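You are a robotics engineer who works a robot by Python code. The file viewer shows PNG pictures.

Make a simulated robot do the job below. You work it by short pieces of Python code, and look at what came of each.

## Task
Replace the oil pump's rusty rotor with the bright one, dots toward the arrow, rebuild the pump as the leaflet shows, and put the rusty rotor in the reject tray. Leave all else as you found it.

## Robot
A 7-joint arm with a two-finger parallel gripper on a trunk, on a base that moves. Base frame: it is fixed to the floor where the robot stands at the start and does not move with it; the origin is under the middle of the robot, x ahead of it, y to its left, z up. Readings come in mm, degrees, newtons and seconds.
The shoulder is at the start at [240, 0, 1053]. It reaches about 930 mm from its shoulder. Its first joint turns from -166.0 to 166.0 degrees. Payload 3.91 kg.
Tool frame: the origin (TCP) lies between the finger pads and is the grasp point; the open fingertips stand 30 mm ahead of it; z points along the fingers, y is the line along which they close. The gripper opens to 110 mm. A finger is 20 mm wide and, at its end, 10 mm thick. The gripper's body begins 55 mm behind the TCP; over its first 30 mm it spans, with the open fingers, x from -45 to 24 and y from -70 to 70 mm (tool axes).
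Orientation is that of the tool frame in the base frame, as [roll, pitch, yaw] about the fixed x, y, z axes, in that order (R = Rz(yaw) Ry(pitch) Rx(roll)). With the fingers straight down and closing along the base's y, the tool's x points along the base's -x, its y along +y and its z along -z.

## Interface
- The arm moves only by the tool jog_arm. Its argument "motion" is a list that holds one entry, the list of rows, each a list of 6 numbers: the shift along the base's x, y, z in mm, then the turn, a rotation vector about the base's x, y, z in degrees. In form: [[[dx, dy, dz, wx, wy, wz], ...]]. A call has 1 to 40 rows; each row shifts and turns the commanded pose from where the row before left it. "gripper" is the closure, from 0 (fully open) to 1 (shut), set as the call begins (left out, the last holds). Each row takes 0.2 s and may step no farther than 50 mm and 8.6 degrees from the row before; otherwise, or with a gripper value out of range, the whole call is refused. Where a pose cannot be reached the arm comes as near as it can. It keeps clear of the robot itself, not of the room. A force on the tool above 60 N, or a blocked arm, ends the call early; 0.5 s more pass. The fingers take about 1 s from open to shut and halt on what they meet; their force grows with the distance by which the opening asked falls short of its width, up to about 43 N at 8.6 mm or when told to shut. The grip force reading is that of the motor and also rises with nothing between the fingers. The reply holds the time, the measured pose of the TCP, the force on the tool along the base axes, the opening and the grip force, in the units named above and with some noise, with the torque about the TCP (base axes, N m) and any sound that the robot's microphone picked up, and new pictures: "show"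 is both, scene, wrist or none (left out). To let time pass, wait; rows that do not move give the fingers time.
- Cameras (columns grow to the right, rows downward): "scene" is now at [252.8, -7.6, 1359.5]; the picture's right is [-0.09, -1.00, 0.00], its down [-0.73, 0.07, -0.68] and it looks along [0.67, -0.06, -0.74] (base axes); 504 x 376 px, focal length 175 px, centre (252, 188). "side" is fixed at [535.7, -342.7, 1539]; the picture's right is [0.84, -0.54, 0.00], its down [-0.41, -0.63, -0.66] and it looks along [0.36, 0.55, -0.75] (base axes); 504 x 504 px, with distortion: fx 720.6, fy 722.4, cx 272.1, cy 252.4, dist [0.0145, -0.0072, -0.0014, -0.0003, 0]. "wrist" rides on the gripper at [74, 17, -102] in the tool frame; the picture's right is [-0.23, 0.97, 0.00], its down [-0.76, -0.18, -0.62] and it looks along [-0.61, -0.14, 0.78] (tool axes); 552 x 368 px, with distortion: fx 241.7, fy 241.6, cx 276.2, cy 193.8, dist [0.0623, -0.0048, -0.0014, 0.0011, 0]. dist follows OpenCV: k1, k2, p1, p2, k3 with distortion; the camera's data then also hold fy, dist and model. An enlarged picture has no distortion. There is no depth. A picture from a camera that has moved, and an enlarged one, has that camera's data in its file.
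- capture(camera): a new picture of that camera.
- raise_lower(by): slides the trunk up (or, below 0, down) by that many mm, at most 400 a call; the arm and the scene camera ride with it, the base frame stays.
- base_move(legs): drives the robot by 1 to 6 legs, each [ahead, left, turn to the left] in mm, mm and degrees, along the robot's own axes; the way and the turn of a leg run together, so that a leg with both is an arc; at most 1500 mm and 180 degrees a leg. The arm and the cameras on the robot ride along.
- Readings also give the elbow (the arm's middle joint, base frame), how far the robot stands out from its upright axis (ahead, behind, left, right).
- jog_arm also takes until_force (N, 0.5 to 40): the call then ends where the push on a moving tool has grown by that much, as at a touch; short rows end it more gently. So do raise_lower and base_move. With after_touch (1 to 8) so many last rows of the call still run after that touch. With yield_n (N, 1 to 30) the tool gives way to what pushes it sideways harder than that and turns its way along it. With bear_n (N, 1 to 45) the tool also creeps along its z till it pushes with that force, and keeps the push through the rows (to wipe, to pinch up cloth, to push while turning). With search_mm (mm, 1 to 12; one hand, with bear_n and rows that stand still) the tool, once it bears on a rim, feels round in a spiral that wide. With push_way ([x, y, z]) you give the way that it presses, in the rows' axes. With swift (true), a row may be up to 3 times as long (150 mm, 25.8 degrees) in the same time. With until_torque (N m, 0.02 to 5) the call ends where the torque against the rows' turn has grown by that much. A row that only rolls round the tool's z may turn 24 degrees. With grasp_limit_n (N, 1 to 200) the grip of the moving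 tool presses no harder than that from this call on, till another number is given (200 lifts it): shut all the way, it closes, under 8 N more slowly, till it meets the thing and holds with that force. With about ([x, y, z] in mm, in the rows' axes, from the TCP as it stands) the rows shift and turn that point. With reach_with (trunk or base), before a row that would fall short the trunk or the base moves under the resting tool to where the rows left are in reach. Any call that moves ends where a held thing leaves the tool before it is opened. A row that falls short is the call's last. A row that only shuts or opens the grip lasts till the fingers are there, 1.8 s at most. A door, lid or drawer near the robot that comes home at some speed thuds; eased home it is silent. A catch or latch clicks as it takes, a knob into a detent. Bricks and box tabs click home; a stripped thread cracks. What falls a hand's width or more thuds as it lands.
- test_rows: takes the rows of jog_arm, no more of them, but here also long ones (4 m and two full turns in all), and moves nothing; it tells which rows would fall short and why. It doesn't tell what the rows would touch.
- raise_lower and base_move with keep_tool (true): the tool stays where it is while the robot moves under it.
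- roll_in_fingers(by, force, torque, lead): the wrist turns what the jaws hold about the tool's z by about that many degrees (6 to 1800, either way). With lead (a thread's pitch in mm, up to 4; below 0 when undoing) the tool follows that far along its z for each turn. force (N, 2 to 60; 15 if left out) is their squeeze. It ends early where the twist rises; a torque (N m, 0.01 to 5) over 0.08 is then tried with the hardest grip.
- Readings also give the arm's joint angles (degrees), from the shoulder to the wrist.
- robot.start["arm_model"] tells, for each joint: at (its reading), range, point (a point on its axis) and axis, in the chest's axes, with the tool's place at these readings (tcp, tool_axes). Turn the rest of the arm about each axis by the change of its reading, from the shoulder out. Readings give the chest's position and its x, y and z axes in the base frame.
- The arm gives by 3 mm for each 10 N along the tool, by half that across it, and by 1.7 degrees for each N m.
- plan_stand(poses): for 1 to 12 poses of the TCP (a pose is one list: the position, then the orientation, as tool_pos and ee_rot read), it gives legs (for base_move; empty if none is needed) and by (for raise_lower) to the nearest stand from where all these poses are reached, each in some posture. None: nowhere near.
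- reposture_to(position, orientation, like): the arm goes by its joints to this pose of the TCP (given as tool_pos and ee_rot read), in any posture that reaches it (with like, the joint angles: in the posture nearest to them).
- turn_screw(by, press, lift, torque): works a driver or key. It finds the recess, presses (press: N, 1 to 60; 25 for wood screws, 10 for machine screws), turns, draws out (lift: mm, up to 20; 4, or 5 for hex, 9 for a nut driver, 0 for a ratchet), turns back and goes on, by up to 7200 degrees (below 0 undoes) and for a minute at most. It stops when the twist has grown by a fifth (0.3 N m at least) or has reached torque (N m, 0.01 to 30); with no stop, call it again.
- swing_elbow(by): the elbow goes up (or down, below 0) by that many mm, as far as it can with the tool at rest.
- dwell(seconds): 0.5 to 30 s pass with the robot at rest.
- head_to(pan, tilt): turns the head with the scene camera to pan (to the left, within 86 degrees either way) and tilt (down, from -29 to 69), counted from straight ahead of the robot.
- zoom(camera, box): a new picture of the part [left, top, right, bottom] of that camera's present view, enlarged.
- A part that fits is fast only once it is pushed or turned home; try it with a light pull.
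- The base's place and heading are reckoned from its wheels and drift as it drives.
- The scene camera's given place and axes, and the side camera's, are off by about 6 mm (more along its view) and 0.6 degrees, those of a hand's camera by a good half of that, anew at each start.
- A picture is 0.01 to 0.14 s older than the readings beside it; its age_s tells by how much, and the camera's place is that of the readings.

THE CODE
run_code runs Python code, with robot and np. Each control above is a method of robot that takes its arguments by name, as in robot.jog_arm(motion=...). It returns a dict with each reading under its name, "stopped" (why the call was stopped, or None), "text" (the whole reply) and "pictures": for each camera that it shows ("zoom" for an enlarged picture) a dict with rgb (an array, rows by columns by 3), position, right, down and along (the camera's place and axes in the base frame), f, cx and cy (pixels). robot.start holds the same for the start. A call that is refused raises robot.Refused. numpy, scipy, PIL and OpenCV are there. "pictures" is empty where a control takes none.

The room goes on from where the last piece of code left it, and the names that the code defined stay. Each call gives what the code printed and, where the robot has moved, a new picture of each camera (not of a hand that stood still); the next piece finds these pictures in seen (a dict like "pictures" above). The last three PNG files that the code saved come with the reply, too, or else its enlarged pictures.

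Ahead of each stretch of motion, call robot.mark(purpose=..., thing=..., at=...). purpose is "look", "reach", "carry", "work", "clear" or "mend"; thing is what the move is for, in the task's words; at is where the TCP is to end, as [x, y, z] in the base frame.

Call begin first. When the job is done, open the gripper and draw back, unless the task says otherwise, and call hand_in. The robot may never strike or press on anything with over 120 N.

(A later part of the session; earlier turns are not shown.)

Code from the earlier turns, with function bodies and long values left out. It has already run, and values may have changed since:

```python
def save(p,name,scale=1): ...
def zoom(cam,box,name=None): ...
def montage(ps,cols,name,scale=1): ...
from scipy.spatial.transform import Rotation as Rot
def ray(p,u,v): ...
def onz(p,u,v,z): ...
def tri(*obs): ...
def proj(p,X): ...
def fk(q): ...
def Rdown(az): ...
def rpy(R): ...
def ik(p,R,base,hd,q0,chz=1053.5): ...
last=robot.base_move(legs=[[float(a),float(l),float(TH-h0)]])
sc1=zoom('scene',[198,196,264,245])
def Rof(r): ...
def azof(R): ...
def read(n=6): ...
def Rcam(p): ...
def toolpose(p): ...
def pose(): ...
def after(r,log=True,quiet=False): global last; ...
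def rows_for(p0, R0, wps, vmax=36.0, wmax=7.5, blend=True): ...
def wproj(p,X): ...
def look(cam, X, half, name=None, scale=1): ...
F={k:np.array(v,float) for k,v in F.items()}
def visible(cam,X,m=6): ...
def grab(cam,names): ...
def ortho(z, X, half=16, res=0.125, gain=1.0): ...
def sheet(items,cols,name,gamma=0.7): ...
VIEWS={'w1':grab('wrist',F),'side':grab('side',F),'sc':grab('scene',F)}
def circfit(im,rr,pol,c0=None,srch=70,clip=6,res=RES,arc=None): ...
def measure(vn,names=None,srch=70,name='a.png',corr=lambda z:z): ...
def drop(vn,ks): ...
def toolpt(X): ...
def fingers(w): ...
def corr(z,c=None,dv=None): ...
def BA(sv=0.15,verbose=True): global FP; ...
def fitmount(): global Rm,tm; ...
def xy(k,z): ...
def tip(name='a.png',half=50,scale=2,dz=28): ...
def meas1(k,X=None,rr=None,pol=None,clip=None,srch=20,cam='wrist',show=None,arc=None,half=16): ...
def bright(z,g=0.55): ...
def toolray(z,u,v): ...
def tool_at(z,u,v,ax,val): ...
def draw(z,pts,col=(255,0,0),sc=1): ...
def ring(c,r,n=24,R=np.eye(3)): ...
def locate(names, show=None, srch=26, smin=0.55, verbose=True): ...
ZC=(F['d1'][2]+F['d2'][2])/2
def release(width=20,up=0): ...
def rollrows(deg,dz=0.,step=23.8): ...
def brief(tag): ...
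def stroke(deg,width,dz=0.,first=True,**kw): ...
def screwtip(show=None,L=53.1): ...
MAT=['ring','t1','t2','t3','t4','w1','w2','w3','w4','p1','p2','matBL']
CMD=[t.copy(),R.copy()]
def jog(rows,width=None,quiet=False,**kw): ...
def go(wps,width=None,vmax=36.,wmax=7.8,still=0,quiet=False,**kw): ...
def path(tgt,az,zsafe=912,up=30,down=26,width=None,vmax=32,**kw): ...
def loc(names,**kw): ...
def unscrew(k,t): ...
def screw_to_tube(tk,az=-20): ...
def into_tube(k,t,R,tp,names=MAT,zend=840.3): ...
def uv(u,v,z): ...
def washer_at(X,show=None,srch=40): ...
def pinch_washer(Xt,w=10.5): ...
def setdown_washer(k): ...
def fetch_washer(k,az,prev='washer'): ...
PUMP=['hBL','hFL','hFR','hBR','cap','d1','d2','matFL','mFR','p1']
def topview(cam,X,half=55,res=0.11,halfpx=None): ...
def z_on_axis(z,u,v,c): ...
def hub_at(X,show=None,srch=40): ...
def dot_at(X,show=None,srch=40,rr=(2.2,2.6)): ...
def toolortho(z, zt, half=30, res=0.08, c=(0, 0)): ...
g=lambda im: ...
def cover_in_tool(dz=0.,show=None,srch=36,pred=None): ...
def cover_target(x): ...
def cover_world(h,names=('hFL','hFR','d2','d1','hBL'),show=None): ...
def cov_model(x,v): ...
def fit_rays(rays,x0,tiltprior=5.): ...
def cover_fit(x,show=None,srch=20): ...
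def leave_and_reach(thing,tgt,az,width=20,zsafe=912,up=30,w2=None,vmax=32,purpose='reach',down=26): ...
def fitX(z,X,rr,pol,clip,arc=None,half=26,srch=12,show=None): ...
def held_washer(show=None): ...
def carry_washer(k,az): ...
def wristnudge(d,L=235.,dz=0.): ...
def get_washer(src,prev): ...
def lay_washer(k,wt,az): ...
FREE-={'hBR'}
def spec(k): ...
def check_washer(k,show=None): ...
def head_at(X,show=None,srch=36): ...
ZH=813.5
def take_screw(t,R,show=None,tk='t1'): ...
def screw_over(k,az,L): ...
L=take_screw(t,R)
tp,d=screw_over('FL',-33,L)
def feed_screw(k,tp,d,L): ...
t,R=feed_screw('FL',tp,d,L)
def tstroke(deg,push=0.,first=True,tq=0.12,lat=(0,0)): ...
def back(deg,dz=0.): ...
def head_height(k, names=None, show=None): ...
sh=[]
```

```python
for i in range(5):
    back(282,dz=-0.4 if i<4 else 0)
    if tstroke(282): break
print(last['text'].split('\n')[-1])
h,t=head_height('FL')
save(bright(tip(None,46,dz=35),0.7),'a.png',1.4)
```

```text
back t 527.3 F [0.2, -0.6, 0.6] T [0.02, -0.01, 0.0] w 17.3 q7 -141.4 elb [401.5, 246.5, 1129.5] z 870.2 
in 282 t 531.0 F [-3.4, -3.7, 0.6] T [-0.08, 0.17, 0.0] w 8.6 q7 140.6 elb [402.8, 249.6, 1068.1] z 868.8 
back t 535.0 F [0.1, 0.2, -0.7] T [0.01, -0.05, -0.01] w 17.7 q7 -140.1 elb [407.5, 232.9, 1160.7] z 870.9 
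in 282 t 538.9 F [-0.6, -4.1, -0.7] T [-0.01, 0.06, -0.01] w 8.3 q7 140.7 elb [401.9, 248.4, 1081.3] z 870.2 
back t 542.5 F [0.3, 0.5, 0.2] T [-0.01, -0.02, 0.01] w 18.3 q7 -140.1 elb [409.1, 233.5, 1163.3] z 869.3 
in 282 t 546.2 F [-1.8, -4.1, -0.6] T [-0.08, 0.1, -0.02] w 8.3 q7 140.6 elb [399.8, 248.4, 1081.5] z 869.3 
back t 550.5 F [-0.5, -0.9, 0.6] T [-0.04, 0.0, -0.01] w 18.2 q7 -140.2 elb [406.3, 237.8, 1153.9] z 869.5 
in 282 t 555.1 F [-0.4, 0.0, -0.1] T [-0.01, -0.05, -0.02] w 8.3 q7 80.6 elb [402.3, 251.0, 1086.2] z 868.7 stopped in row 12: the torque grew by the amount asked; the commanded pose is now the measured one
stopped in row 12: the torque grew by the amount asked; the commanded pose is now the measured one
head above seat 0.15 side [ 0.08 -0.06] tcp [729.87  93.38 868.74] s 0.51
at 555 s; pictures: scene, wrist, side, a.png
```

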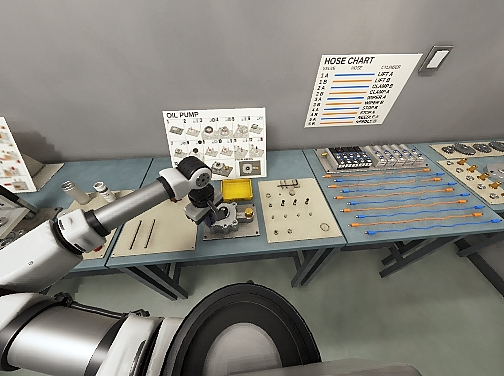

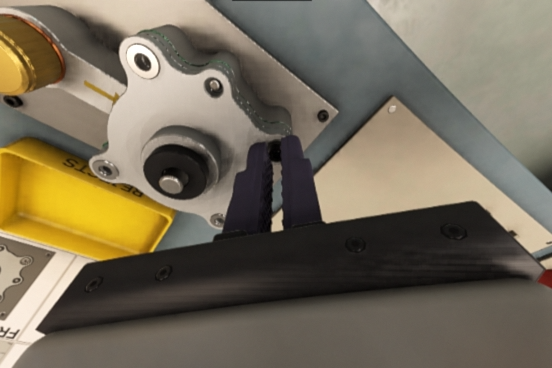

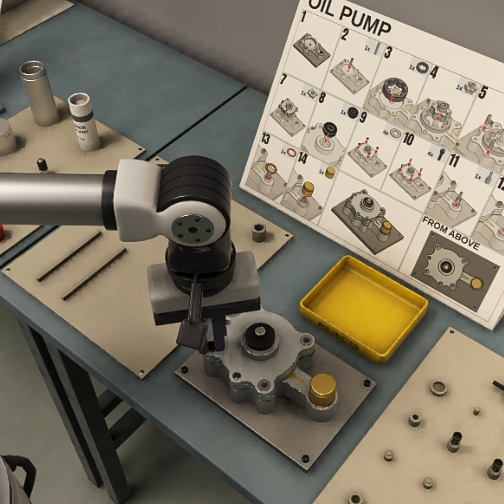

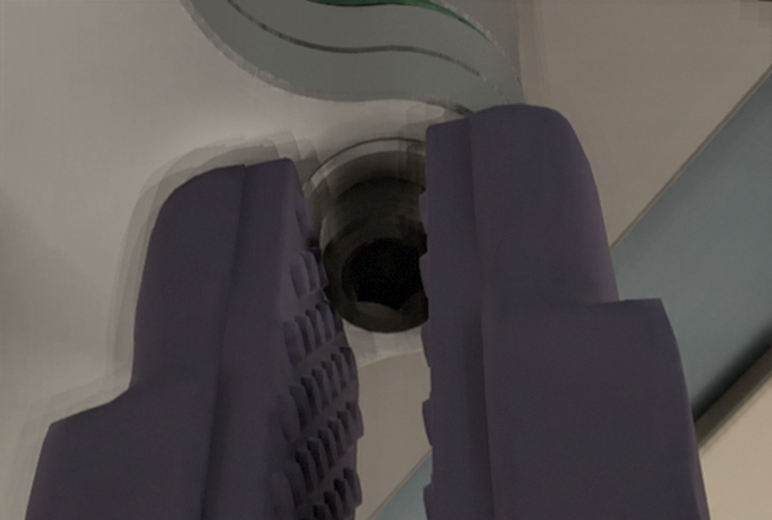

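```python
def hexview():
    z=tip(None,46,dz=27);t,R=toolpose(z)
    return ortho(corr(z),t+R@[0,0,25.8],9,0.04)
def gam(im,gm=0.4): return {'rgb':255*(im/255.)**gm}
A_=hexview();a0=azof(pose()[1])
jog([[0,0,0,0,0,-3]]*10,until_torque=0.3)
B_=hexview();print('turned',azof(pose()[1])-a0)
C_=ortho(corr(VIEWS['side']['sFL']),xy('sFL',843),9,0.04)
montage([gam(A_),gam(B_),gam(C_)],3,'a.png')
```

```text
t 557.9 pos [730.51  93.73 869.52] az -141.1 z [ 0.01 -0.   -1.  ] F [3.5, -2.2, 0.2] T [-0.06, -0.04, 0.08] w 8.1 g 42.8 q7 110.2 stop: None
   > joints allow a turn about the tool's z of: [60.0, -280.0]
turned -29.690387806994238
at 558 s; pictures: scene, wrist, side, a.png
```

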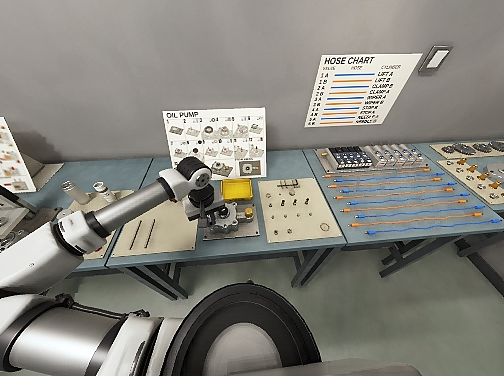

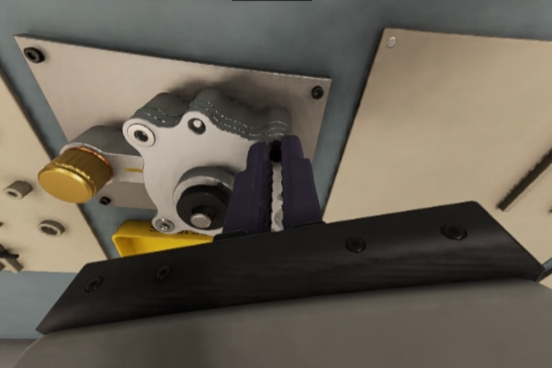

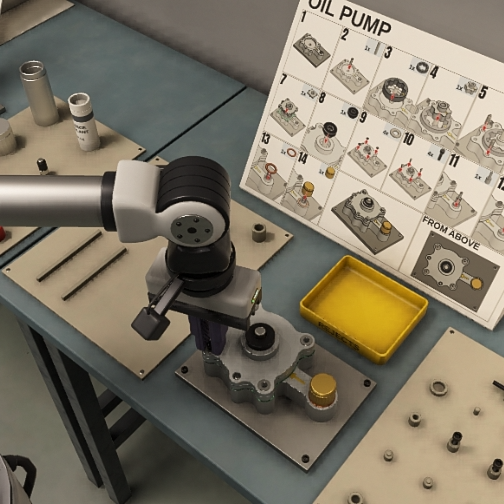

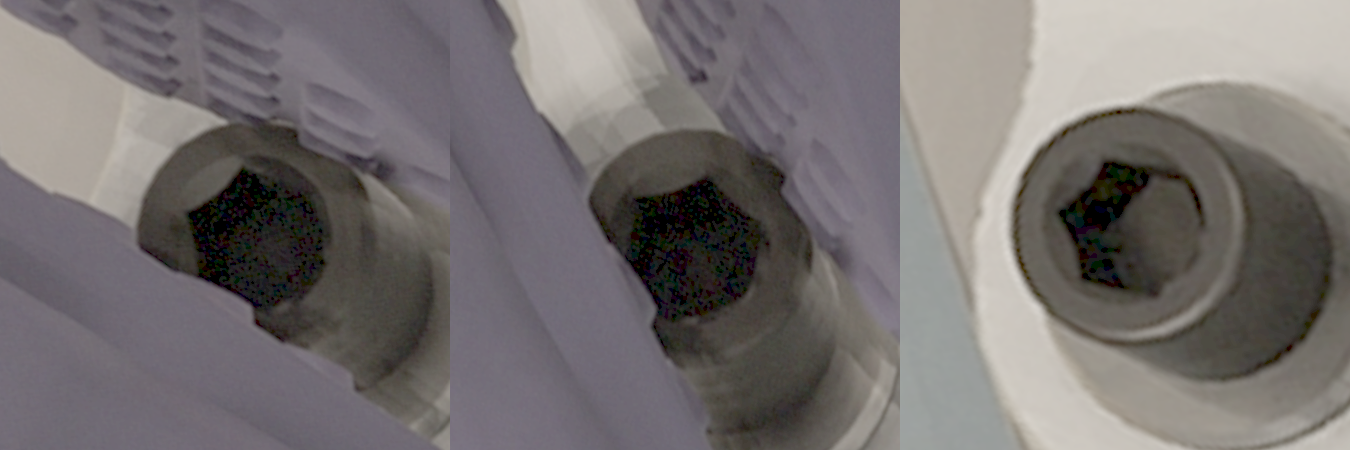

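```python
A_=B_;a0=azof(pose()[1])
jog([[0,0,0,0,0,-4]]*6,until_torque=0.35)
B_=hexview();print('turned',azof(pose()[1])-a0)
montage([gam(A_),gam(B_)],2,'a.png',1.3)
h,t=head_height('FL')
```

```text
t 559.3 pos [730.31  92.97 867.73] az -164.9 z [ 0.   -0.01 -1.  ] F [1.9, -2.7, 0.6] T [-0.11, -0.01, 0.1] w 8.6 g 43.1 q7 134.1 stop: None
   > joints allow a turn about the tool's z of: [30.0, -310.0]
turned -23.72667642555757
head above seat 0.78 side [ 0.   -0.29] tcp [730.74  92.43 868.44] s 0.57
at 559 s; pictures: scene, wrist, side, a.png
```

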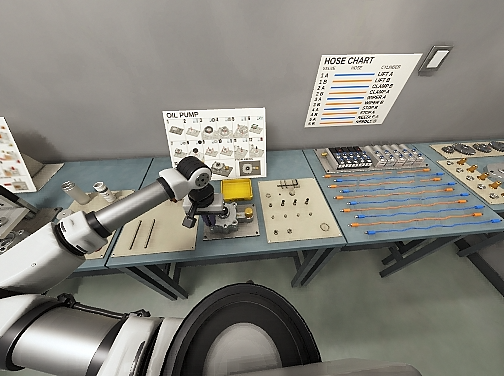

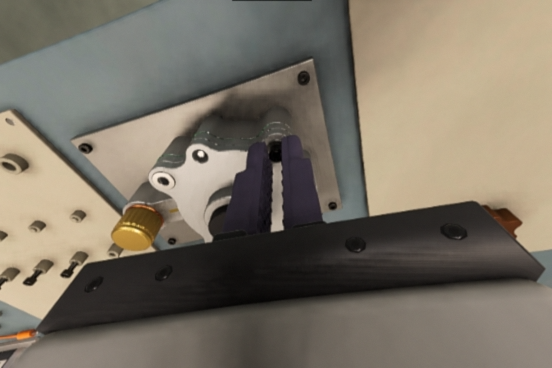

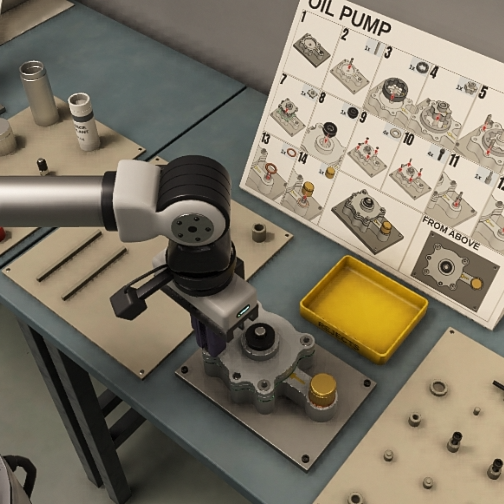

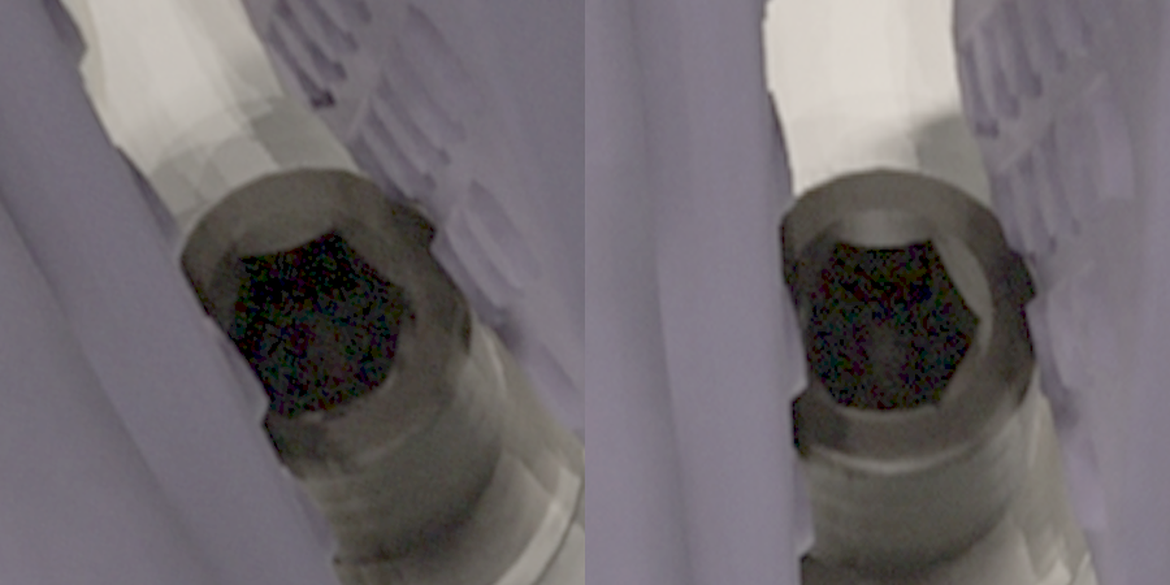

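```python
back(165,dz=0.8)
A_=hexview()
r=after(robot.roll_in_fingers(by=150,force=43,torque=0.2,lead=1));CMD[:]=pose()
B_=hexview()
montage([gam(A_),gam(B_)],2,'a.png',1.3)
h,t=head_height('FL')
```

```text
back t 562.0 F [-0.3, 0.0, 0.3] T [0.04, 0.02, 0.01] w 17.8 q7 -29.9 elb [403.9, 241.1, 1121.9] z 869.4 
t 570.4 pos [729.08  93.64 869.7 ] az -150.2 z [-0.  0. -1.] F [-0.2, 0.3, -0.6] T [-0.01, 0.02, -0.05] w 16.6 g 0.1 q7 119.6 stop: None
   > mean force: [0.05, -0.04, -0.44]
   > fingers rolled: 150.0
   > strokes: 2
head above seat 0.49 side [-0.01  0.03] tcp [729.04  91.95 869.45] s 0.94
at 570 s; pictures: scene, wrist, side, a.png
```

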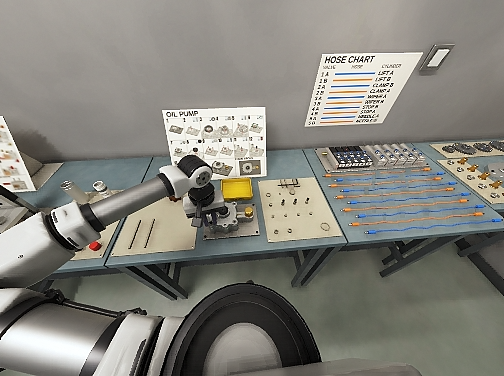

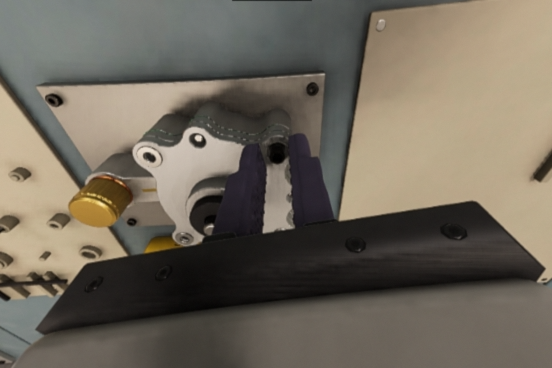

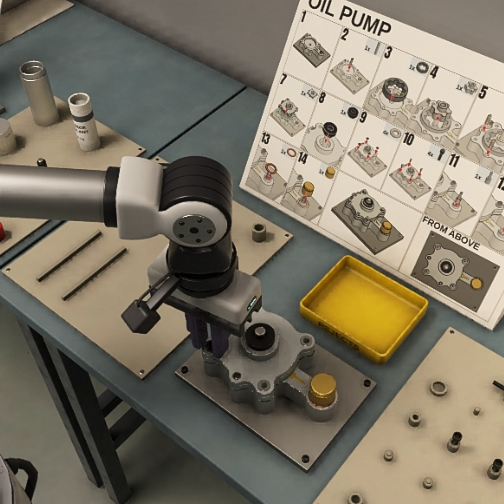

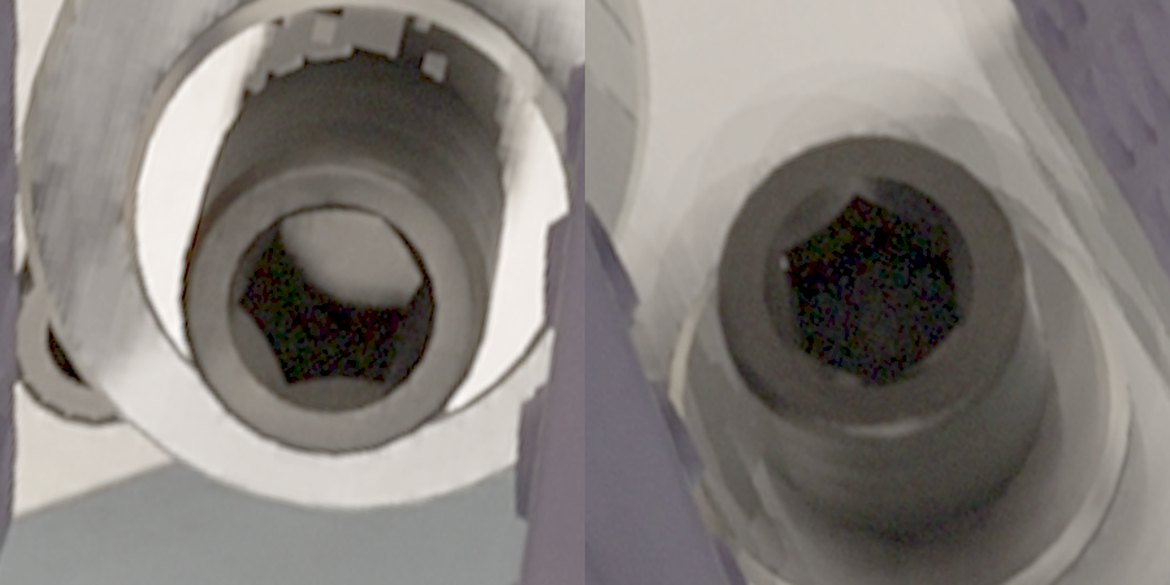

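```python
a=look('side',xy('sFL',840),18);b=look('scene',xy('sFL',840),10)
X=xy('sFL',842.5)
ims=[ortho(corr(VIEWS['side']['sFL']),X,12,0.05),ortho(corr(a),X,12,0.05),ortho(corr(sc1),X,12,0.05),ortho(corr(b),X,12,0.05)]
w=tip(None,46,dz=27)
ims+=[ortho(corr(VIEWS['w1']['sFL']),X,12,0.05),ortho(corr(w),X,12,0.05)]
montage([gam(i,0.55) for i in ims],2,'a.png')
print(r['text'])
```

```text
time_s: 570.4
tool_pos: [727.5, 92.5, 869.9]
ee_rot: [179.7, 0.0, -150.2]
contact_force: [-0.2, 0.3, -0.6]
mean force: [0.05, -0.04, -0.44]
torque: [-0.01, 0.02, -0.05]
gripper_width: 16.6
grip_force: 0.1
joint angles: [-82.6, 99.4, 89.7, 132.9, 82.9, 84.2, 119.6]
elbow: [402.6, 245.6, 1109.0]
trunk travel left (down, up): [-568.0, 115.0]
robot x, y, heading: [215.5, -187.6, 19.3]
stands out: [629.0, 340.0, 420.0, 340.0]
chest position: [347.3, -142.9, 1049.3]
chest axes: [[0.944, 0.33, 0.0], [-0.33, 0.944, 0.0], [0.0, 0.0, 1.0]]
head pan, tilt: [-5.3, 47.5]
fingers rolled: 150.0
strokes: 2
at 570 s; pictures: a.png
```

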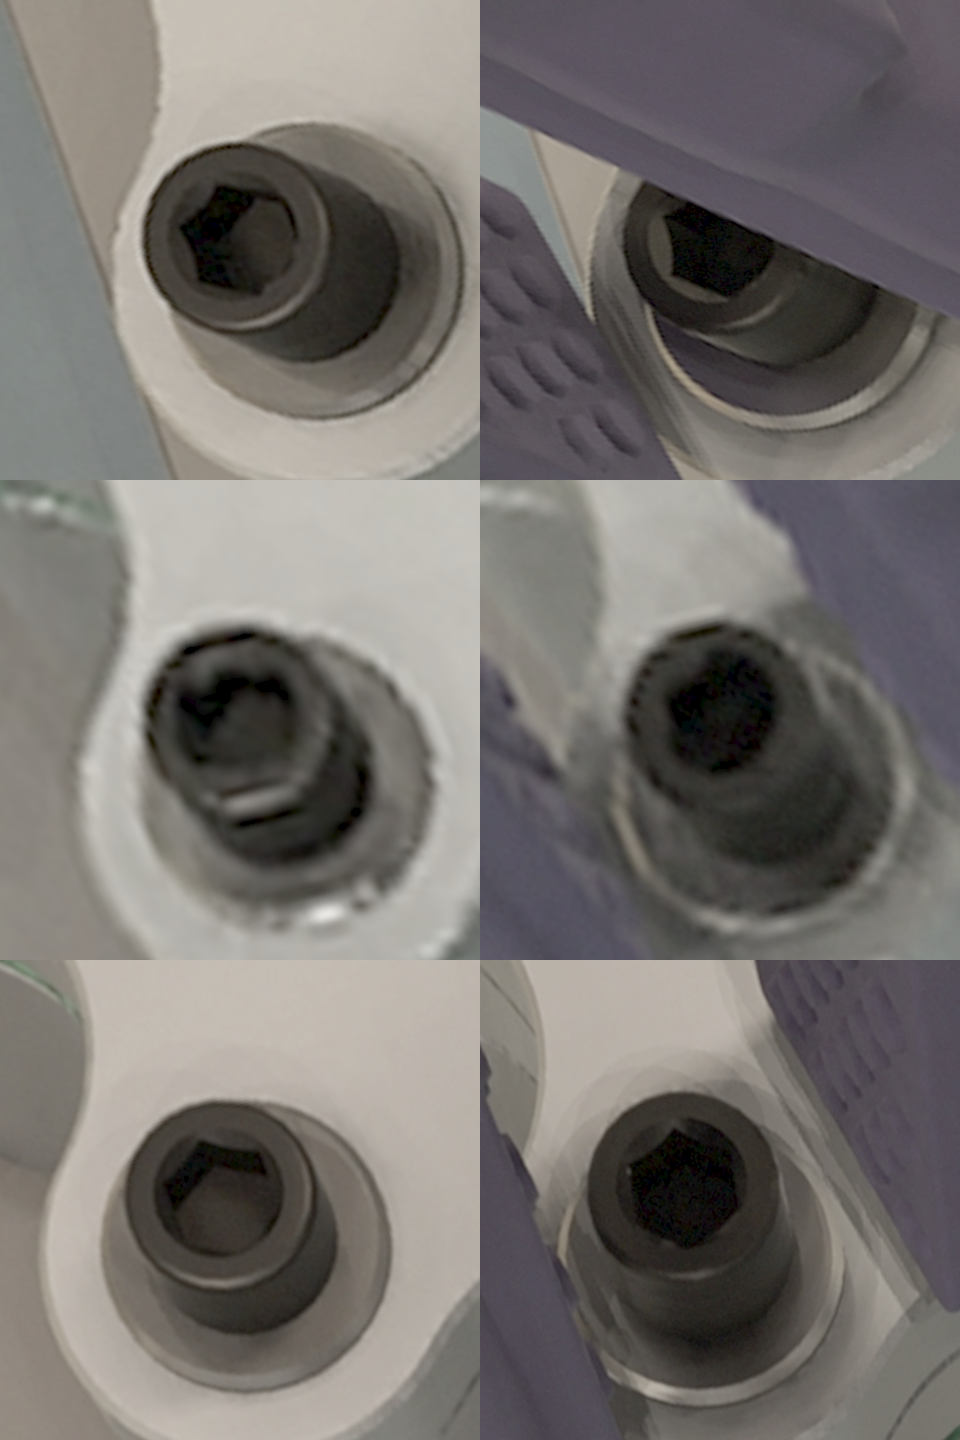

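```python
import inspect
p=robot.capture(camera='side')['pictures']['side']
from PIL import Image
Image.fromarray(p['rgb']).resize((1008,1008)).save('a.png')
p=robot.capture(camera='wrist')['pictures']['wrist']
Image.fromarray(p['rgb']).resize((1104,736)).save('b.png')
```

```text
at 570 s; pictures: a.png, b.png
```

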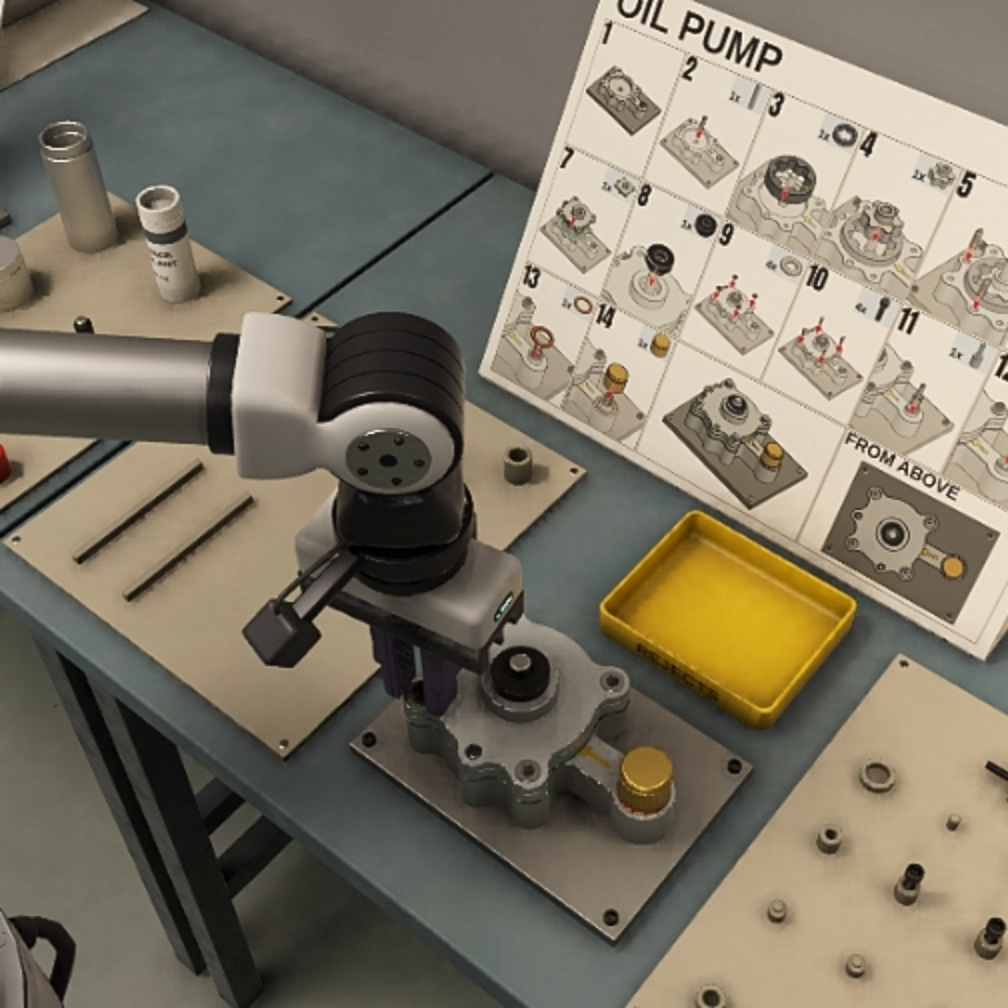

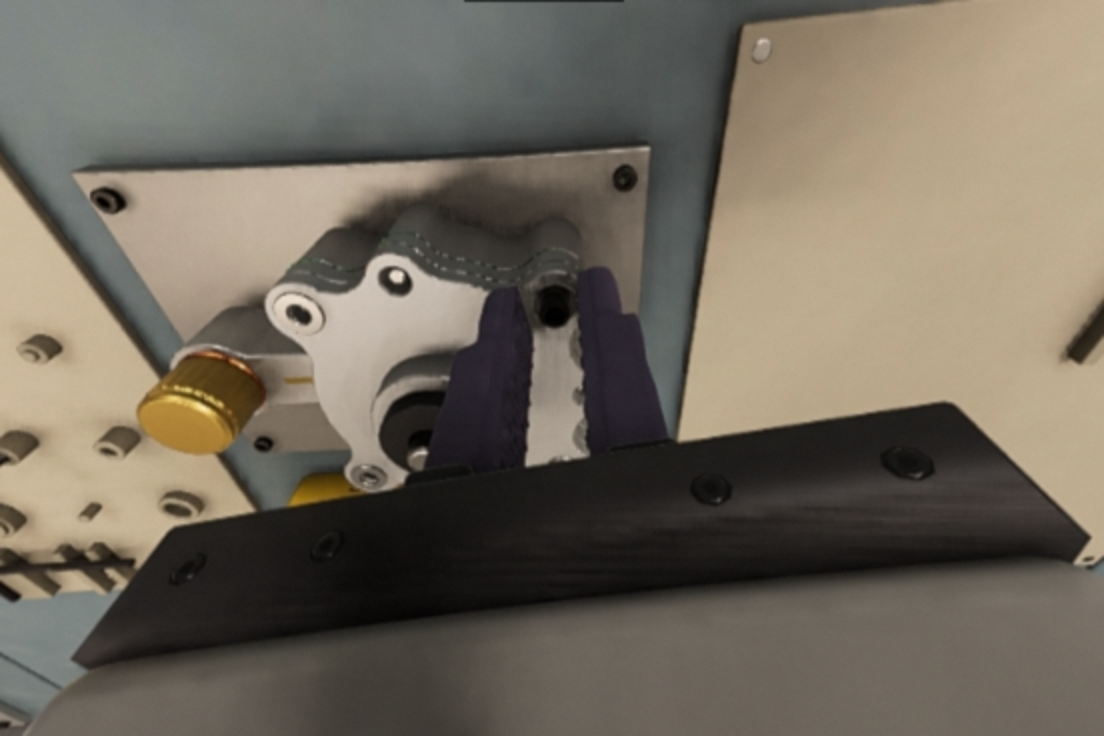

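```python
FREE.discard('wFL');FREE.add('t1')
robot.mark(purpose='reach',thing='cover screw',at=xy('t2',840).tolist())
path(xy('t2',842),-20,zsafe=910,up=26,down=30,width=24)
sh=[];t,R=loc(MAT,show=sh);sheet(sh,7,'b.png')
save(bright(tip(None,46,dz=28),0.7),'a.png',1.4)
print(last['joint angles'])
```

```text
t 575.0 pos [ 906.53 -136.33  840.92] az -19.9 z [-0. -0. -1.] F [0.2, -0.8, 0.6] T [-0.03, 0.01, 0.0] w 23.8 g 0.1 q7 -37.4 stop: None
   > joints allow a turn about the tool's z of: [210.0, -140.0]
locate [ 906.05 -135.91  840.72] d [-0.47  0.42 -0.2 ] [ 0.01 -0.05  0.07] {'ring': 0.11, 'w1': 0.11, 'w2': 0.12, 'w3': 0.22, 'w4': 0.16, 'matBL': 0.04}
   cmd-true [1.26 0.02 1.28] [-0.   -0.18 -0.15]
[-31.6, 104.8, 101.3, 111.1, 79.6, 74.5, -37.4]
at 575 s; pictures: scene, wrist, side, b.png, a.png
```

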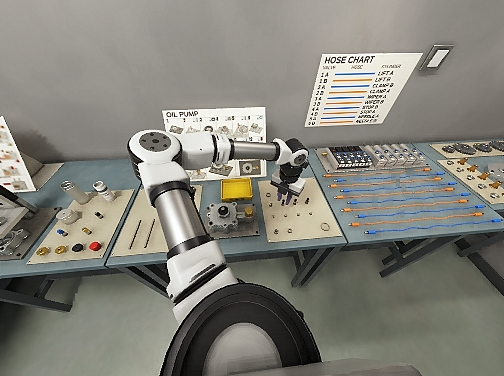

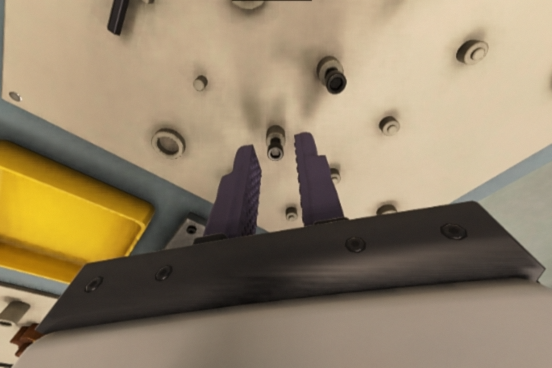

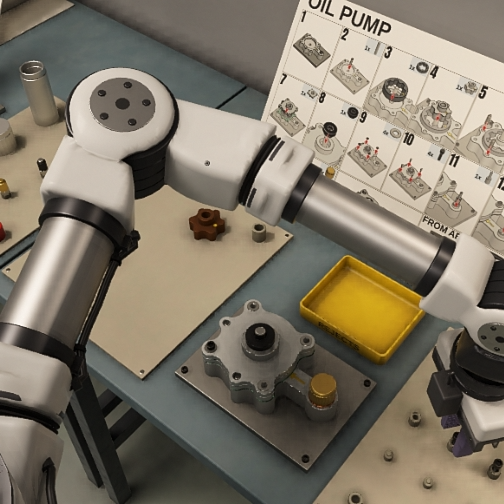

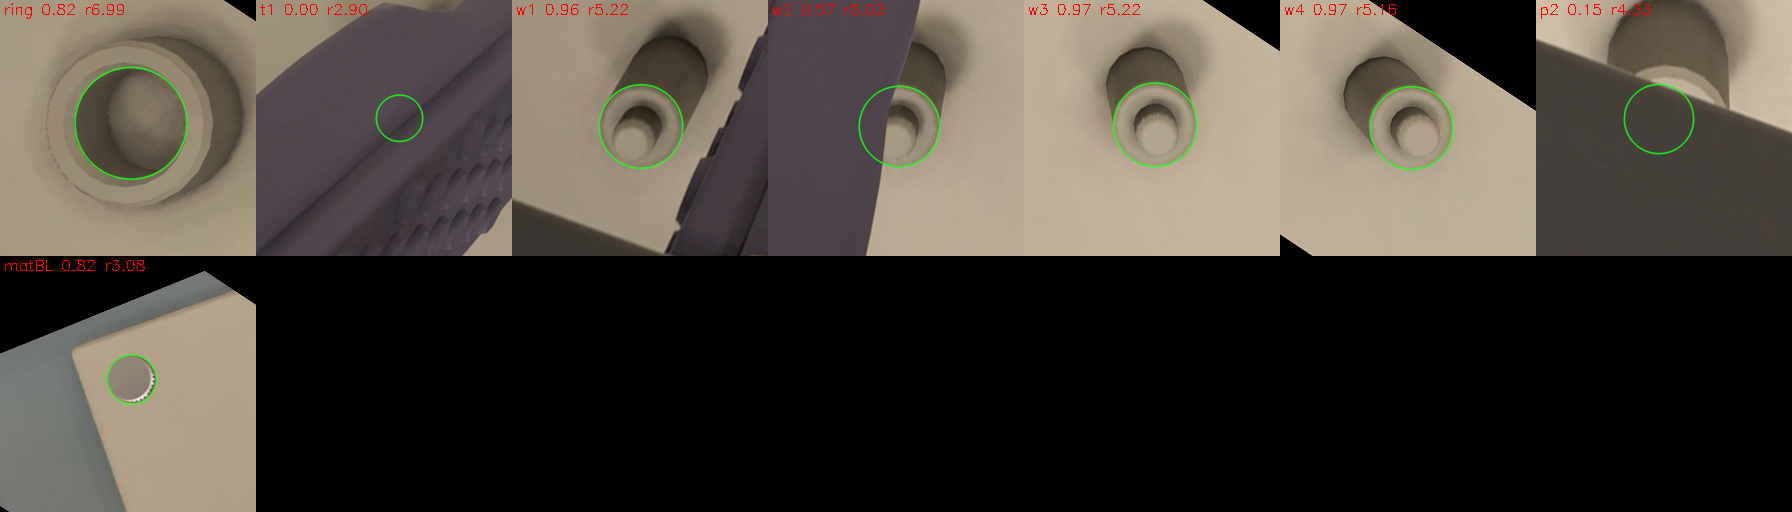

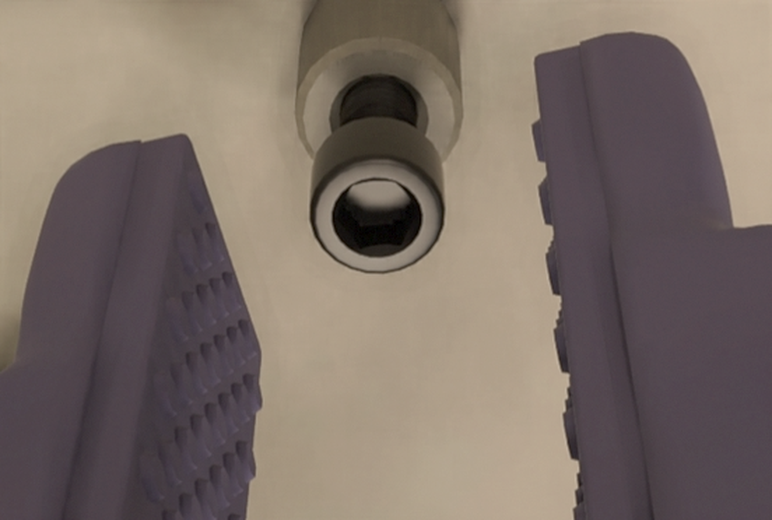

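```python
zr=look('side',[833.8,291.4,805],40);Image.fromarray(zr['rgb']).save('c.png')
ZR_SIDE=zr
ZT_SIDE=look('side',[900,30,795],90)
L=take_screw(t,R,tk='t2')
tp,d=screw_over('BR',-50,L)
print(last['joint angles'])
```

```text
head [ 1.7  -0.54 27.22] 0.9994015153055946
grip t 576.5 F [-0.2, 0.5, 0.4] T [-0.03, 0.01, 0.0] w 8.7 q7 -37.2 elb [691.6, 135.7, 1136.2] z 840.4 
locate [ 908.22 -136.18  840.93] d [-0.59 -0.19  0.51] [0.04 0.01 0.13] {'ring': 0.07, 'w2': 0.06, 'w3': 0.13, 'w4': 0.27, 'matBL': 0.03}
   cmd-true [-0.66  0.21 -1.12] [ 0.03 -0.11 -0.14]
tip length 54.72655557030839
tip [-0.42  0.02 54.23] 0.7763422863606204
t 580.2 pos [828.04  40.49 898.24] az -50.0 z [ 0.  0. -1.] F [0.5, 0.6, 0.6] T [0.0, -0.02, 0.0] w 8.7 g 43.7 q7 12.5 stop: None
   > joints allow a turn about the tool's z of: [160.0, -190.0]
locate [827.48  40.82 897.6 ] d [-0.56  0.33 -0.64] [ 0.01 -0.01 -0.09] {'cap': 0.19, 'd2': 0.09, 'wFR': 0.28}
   cmd-true [0.47 0.73 1.76] [-0.19  0.26  0.07]
tip [-0.46  0.02 54.23] 0.8501277897225206 to washer [ 0.25  0.51 -5.24] tool z [ 0.  0. -1.]
[-63.4, 104.6, 90.0, 120.8, 77.6, 82.6, 12.5]
at 580 s; pictures: scene, wrist, side, c.png, b.png, a.png
```

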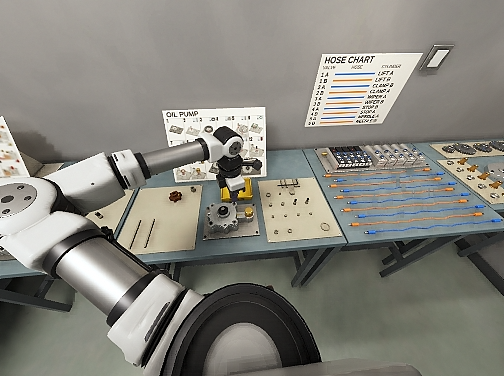

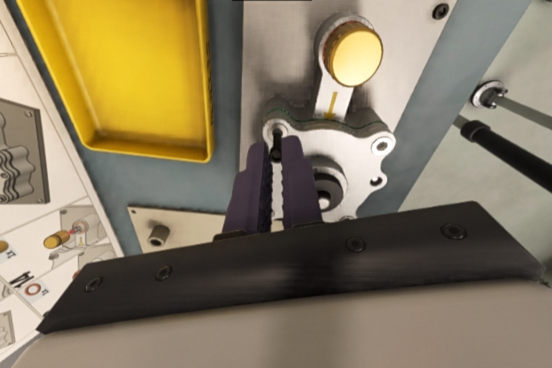

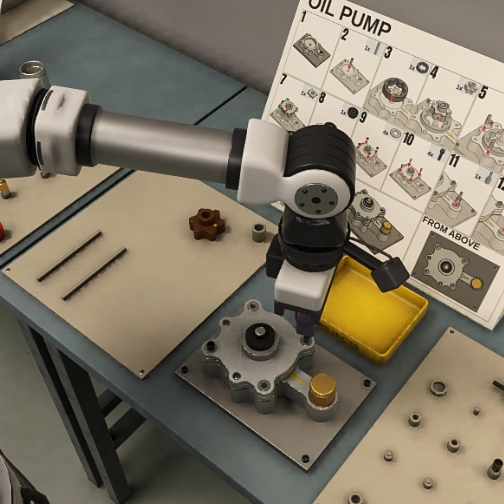

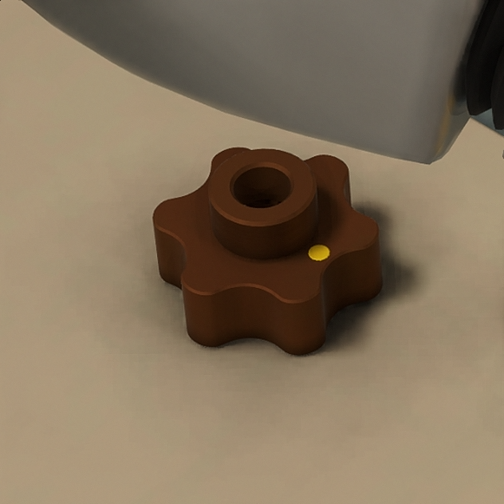

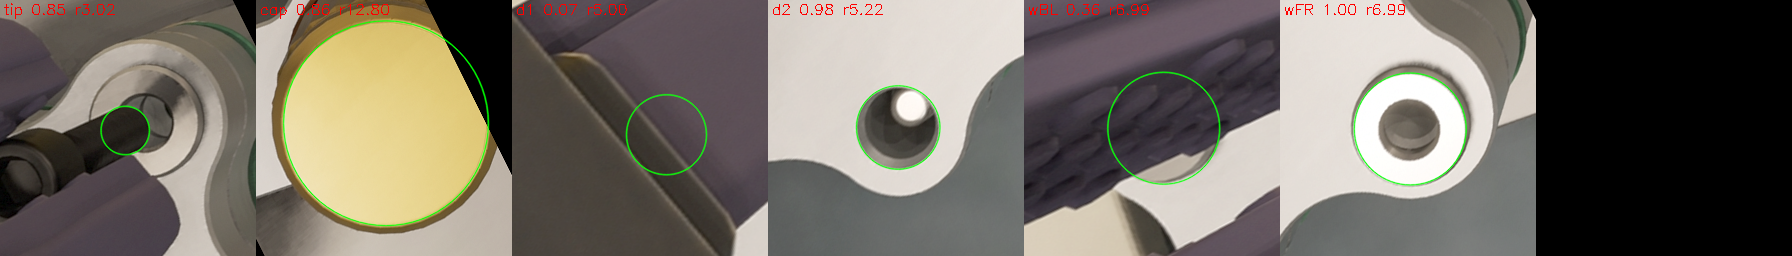

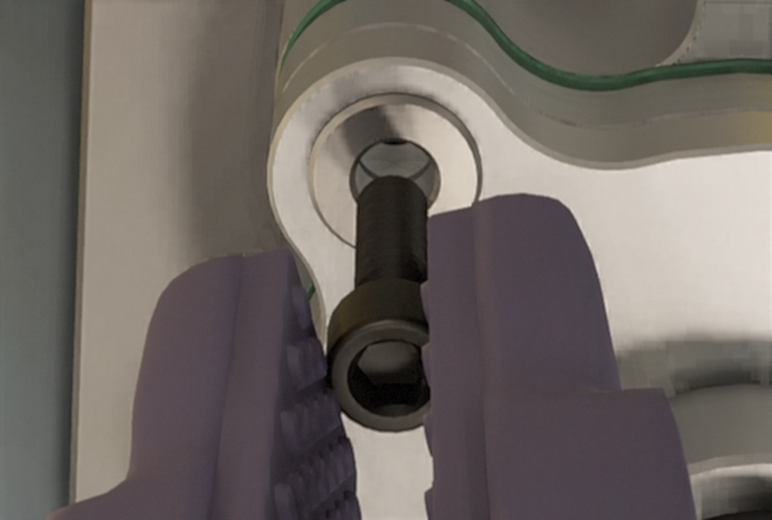

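```python
t,R=feed_screw('BR',tp,d,L)
print(last['joint angles'])
```

```text
locate [828.02  40.79 896.06] d [ 0.49 -1.17  0.34] [ 0.   -0.   -0.03] {'cap': 0.08, 'd2': 0.08, 'wFR': 0.12}
   cmd-true [-0.33  0.47 -1.7 ] [-0.18  0.26 -0.02]
to washer [-0.3   0.55 -3.7 ]
feed t 584.3 F [0.4, 0.4, -0.1] T [-0.01, -0.04, 0.04] w 7.5 q7 11.9 elb [524.0, 232.3, 1133.2] z 874.0 stopped in row 15: the force on the tool changed by as much as was asked; the commanded pose now lies on the row's line, as far along as the tool got
locate [828.32  41.14 874.52] d [ 1.   -0.71  0.53] [ 0.   -0.02 -0.11] {'cap': 0.21, 'd2': 0.06, 'wFR': 0.2}
   cmd-true [-1.    0.71 -0.53] [-0.    0.02  0.11]
tip z 819.7921751472295 head off [ 1.1  -0.43]
[-62.9, 103.1, 92.9, 121.2, 80.5, 80.8, 11.9]
at 584 s; pictures: scene, wrist, side, a.png
```

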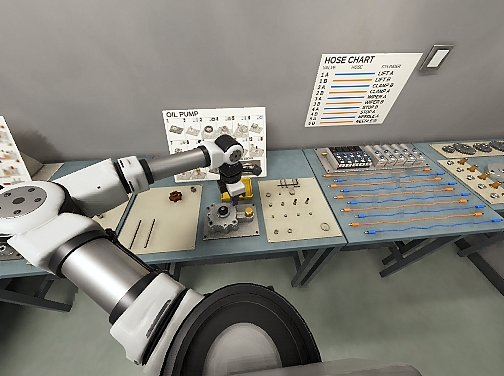

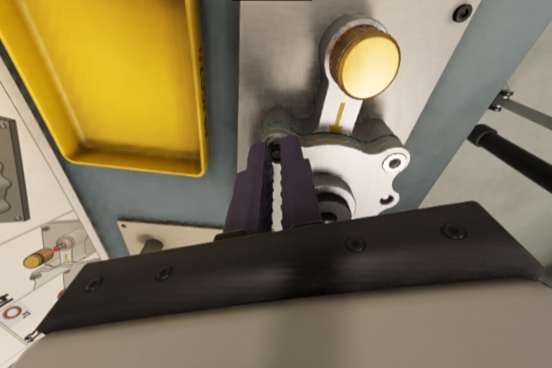

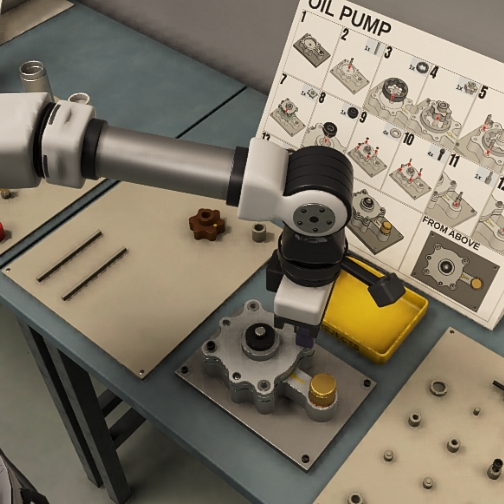

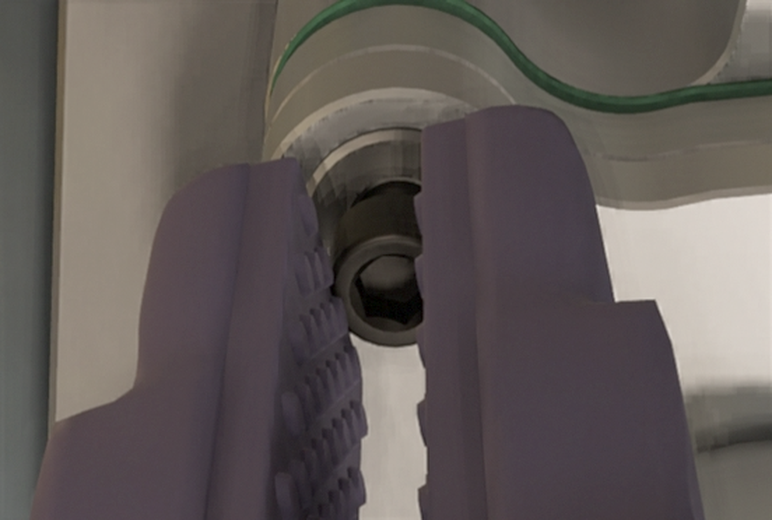

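```python
robot.mark(purpose='work',thing='cover screw',at=xy('sBR',869.5).tolist())
tot=141-last['joint angles'][6]
st=tstroke(tot,push=1.5,first=False,lat=(-0.7,0.3));assert not st
back(282,dz=-0.5)
sh=[];h,t=head_height('BR',show=sh)
save(bright(tip(None,46,dz=28),0.7),'a.png',1.4);sheet(sh,7,'b.png')
```

```text
in 129 t 586.3 F [0.6, 1.7, 2.4] T [-0.01, -0.01, -0.02] w 7.4 q7 140.4 elb [523.5, 240.6, 1094.6] z 873.4 
back t 589.9 F [-0.2, -0.2, -0.3] T [0.01, 0.01, 0.01] w 17.5 q7 -140.0 elb [525.6, 227.3, 1162.3] z 871.6 
head above seat 3.52 side [0.65 0.  ] tcp [826.64  41.11 873.19] s 1.00
at 590 s; pictures: scene, wrist, side, a.png, b.png
```

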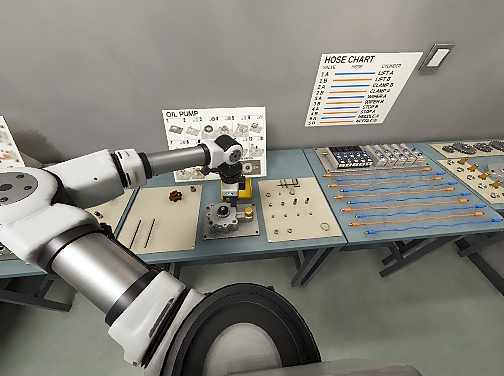

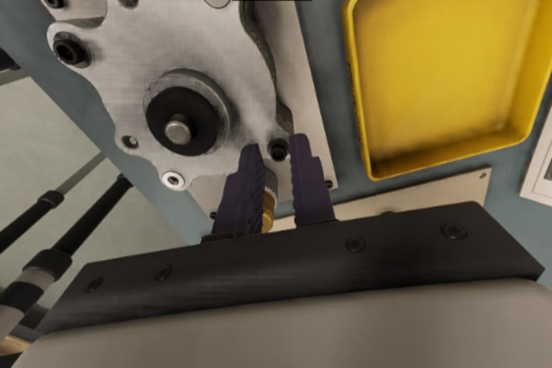

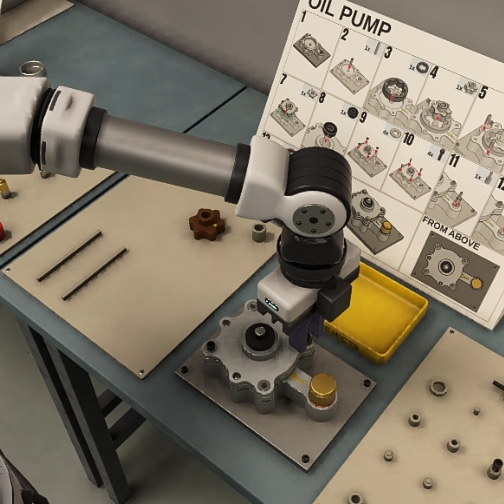

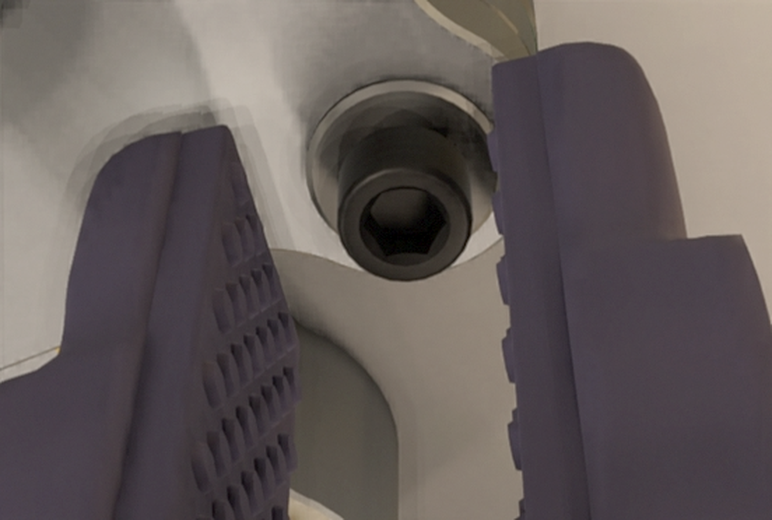

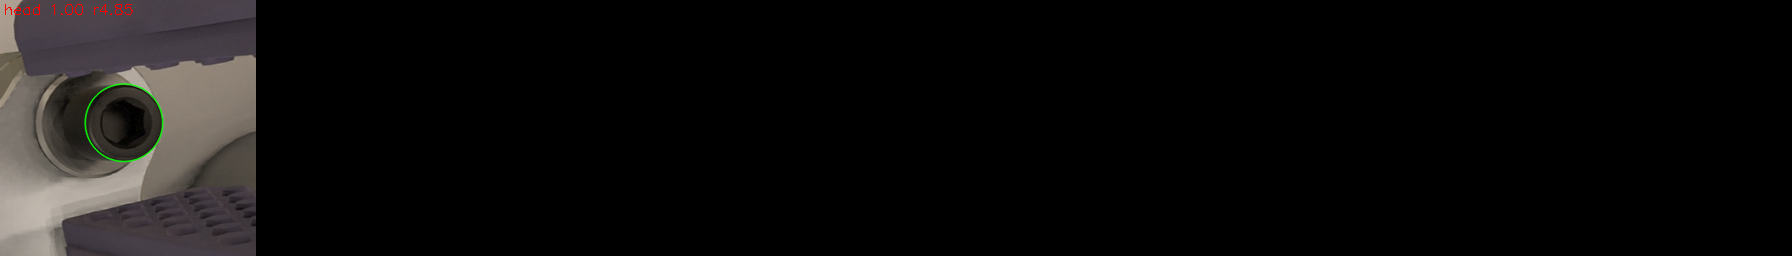

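```python
st=tstroke(282,push=1.2,lat=(0.2,0.5));tot+=282
for i in range(5):
    if st: break
    back(282,dz=-0.6 if i<3 else 0)
    h,t=head_height('BR');assert t[2]>868.3
    q0=last['joint angles'][6]
    st=tstroke(282);tot+=last['joint angles'][6]-q0
print('total',tot,st)
save(bright(tip(None,46,dz=28),0.7),'a.png',1.4)
```

```text
in 282 t 594.0 F [6.1, 0.3, 3.3] T [0.03, -0.23, 0.05] w 8.9 q7 140.3 elb [521.9, 241.0, 1077.7] z 872.9 
back t 598.0 F [0.7, 1.5, -0.4] T [0.01, 0.04, -0.02] w 17.5 q7 -139.2 elb [524.1, 223.2, 1168.9] z 871.5 
head above seat 2.64 side [ 0.44 -0.  ] tcp [826.83  41.97 870.93] s 1.00
in 282 t 601.6 F [2.6, -0.1, 0.3] T [0.02, 0.0, 0.01] w 8.9 q7 140.2 elb [521.3, 238.4, 1077.6] z 868.8 
back t 605.2 F [-0.6, 0.1, -0.8] T [0.01, 0.02, -0.01] w 17.8 q7 -139.5 elb [527.2, 221.4, 1169.5] z 869.5 
head above seat 1.83 side [ 0.31 -0.  ] tcp [826.55  41.43 870.01] s 1.00
in 282 t 608.8 F [3.4, -0.6, 0.2] T [-0.06, -0.11, 0.02] w 8.2 q7 140.1 elb [525.5, 241.3, 1075.9] z 869.5 
back t 612.6 F [0.1, 0.1, 0.4] T [-0.02, -0.01, 0.0] w 18.1 q7 -139.6 elb [522.7, 223.8, 1158.6] z 870.0 
head above seat 1.04 side [0.93 0.  ] tcp [827.04  42.09 870.12] s 1.00
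in 282 t 616.3 F [5.9, 0.7, -0.3] T [0.05, -0.13, -0.01] w 8.3 q7 140.1 elb [520.4, 244.0, 1068.0] z 868.7 
back t 620.8 F [-0.9, 0.1, 0.7] T [0.01, 0.01, -0.01] w 18.6 q7 -140.2 elb [526.4, 229.0, 1144.6] z 870.1 
head above seat 0.53 side [0.87 0.  ] tcp [827.14  41.64 869.72] s 1.00
in 282 t 624.8 F [-0.6, -0.9, 0.6] T [-0.07, 0.01, 0.05] w 8.2 q7 24.7 elb [524.4, 238.8, 1087.4] z 868.4 stopped in row 10: the torque grew by the amount asked; the commanded pose is now the measured one
total 1414.6999999999998 True
at 625 s; pictures: scene, wrist, side, a.png
```

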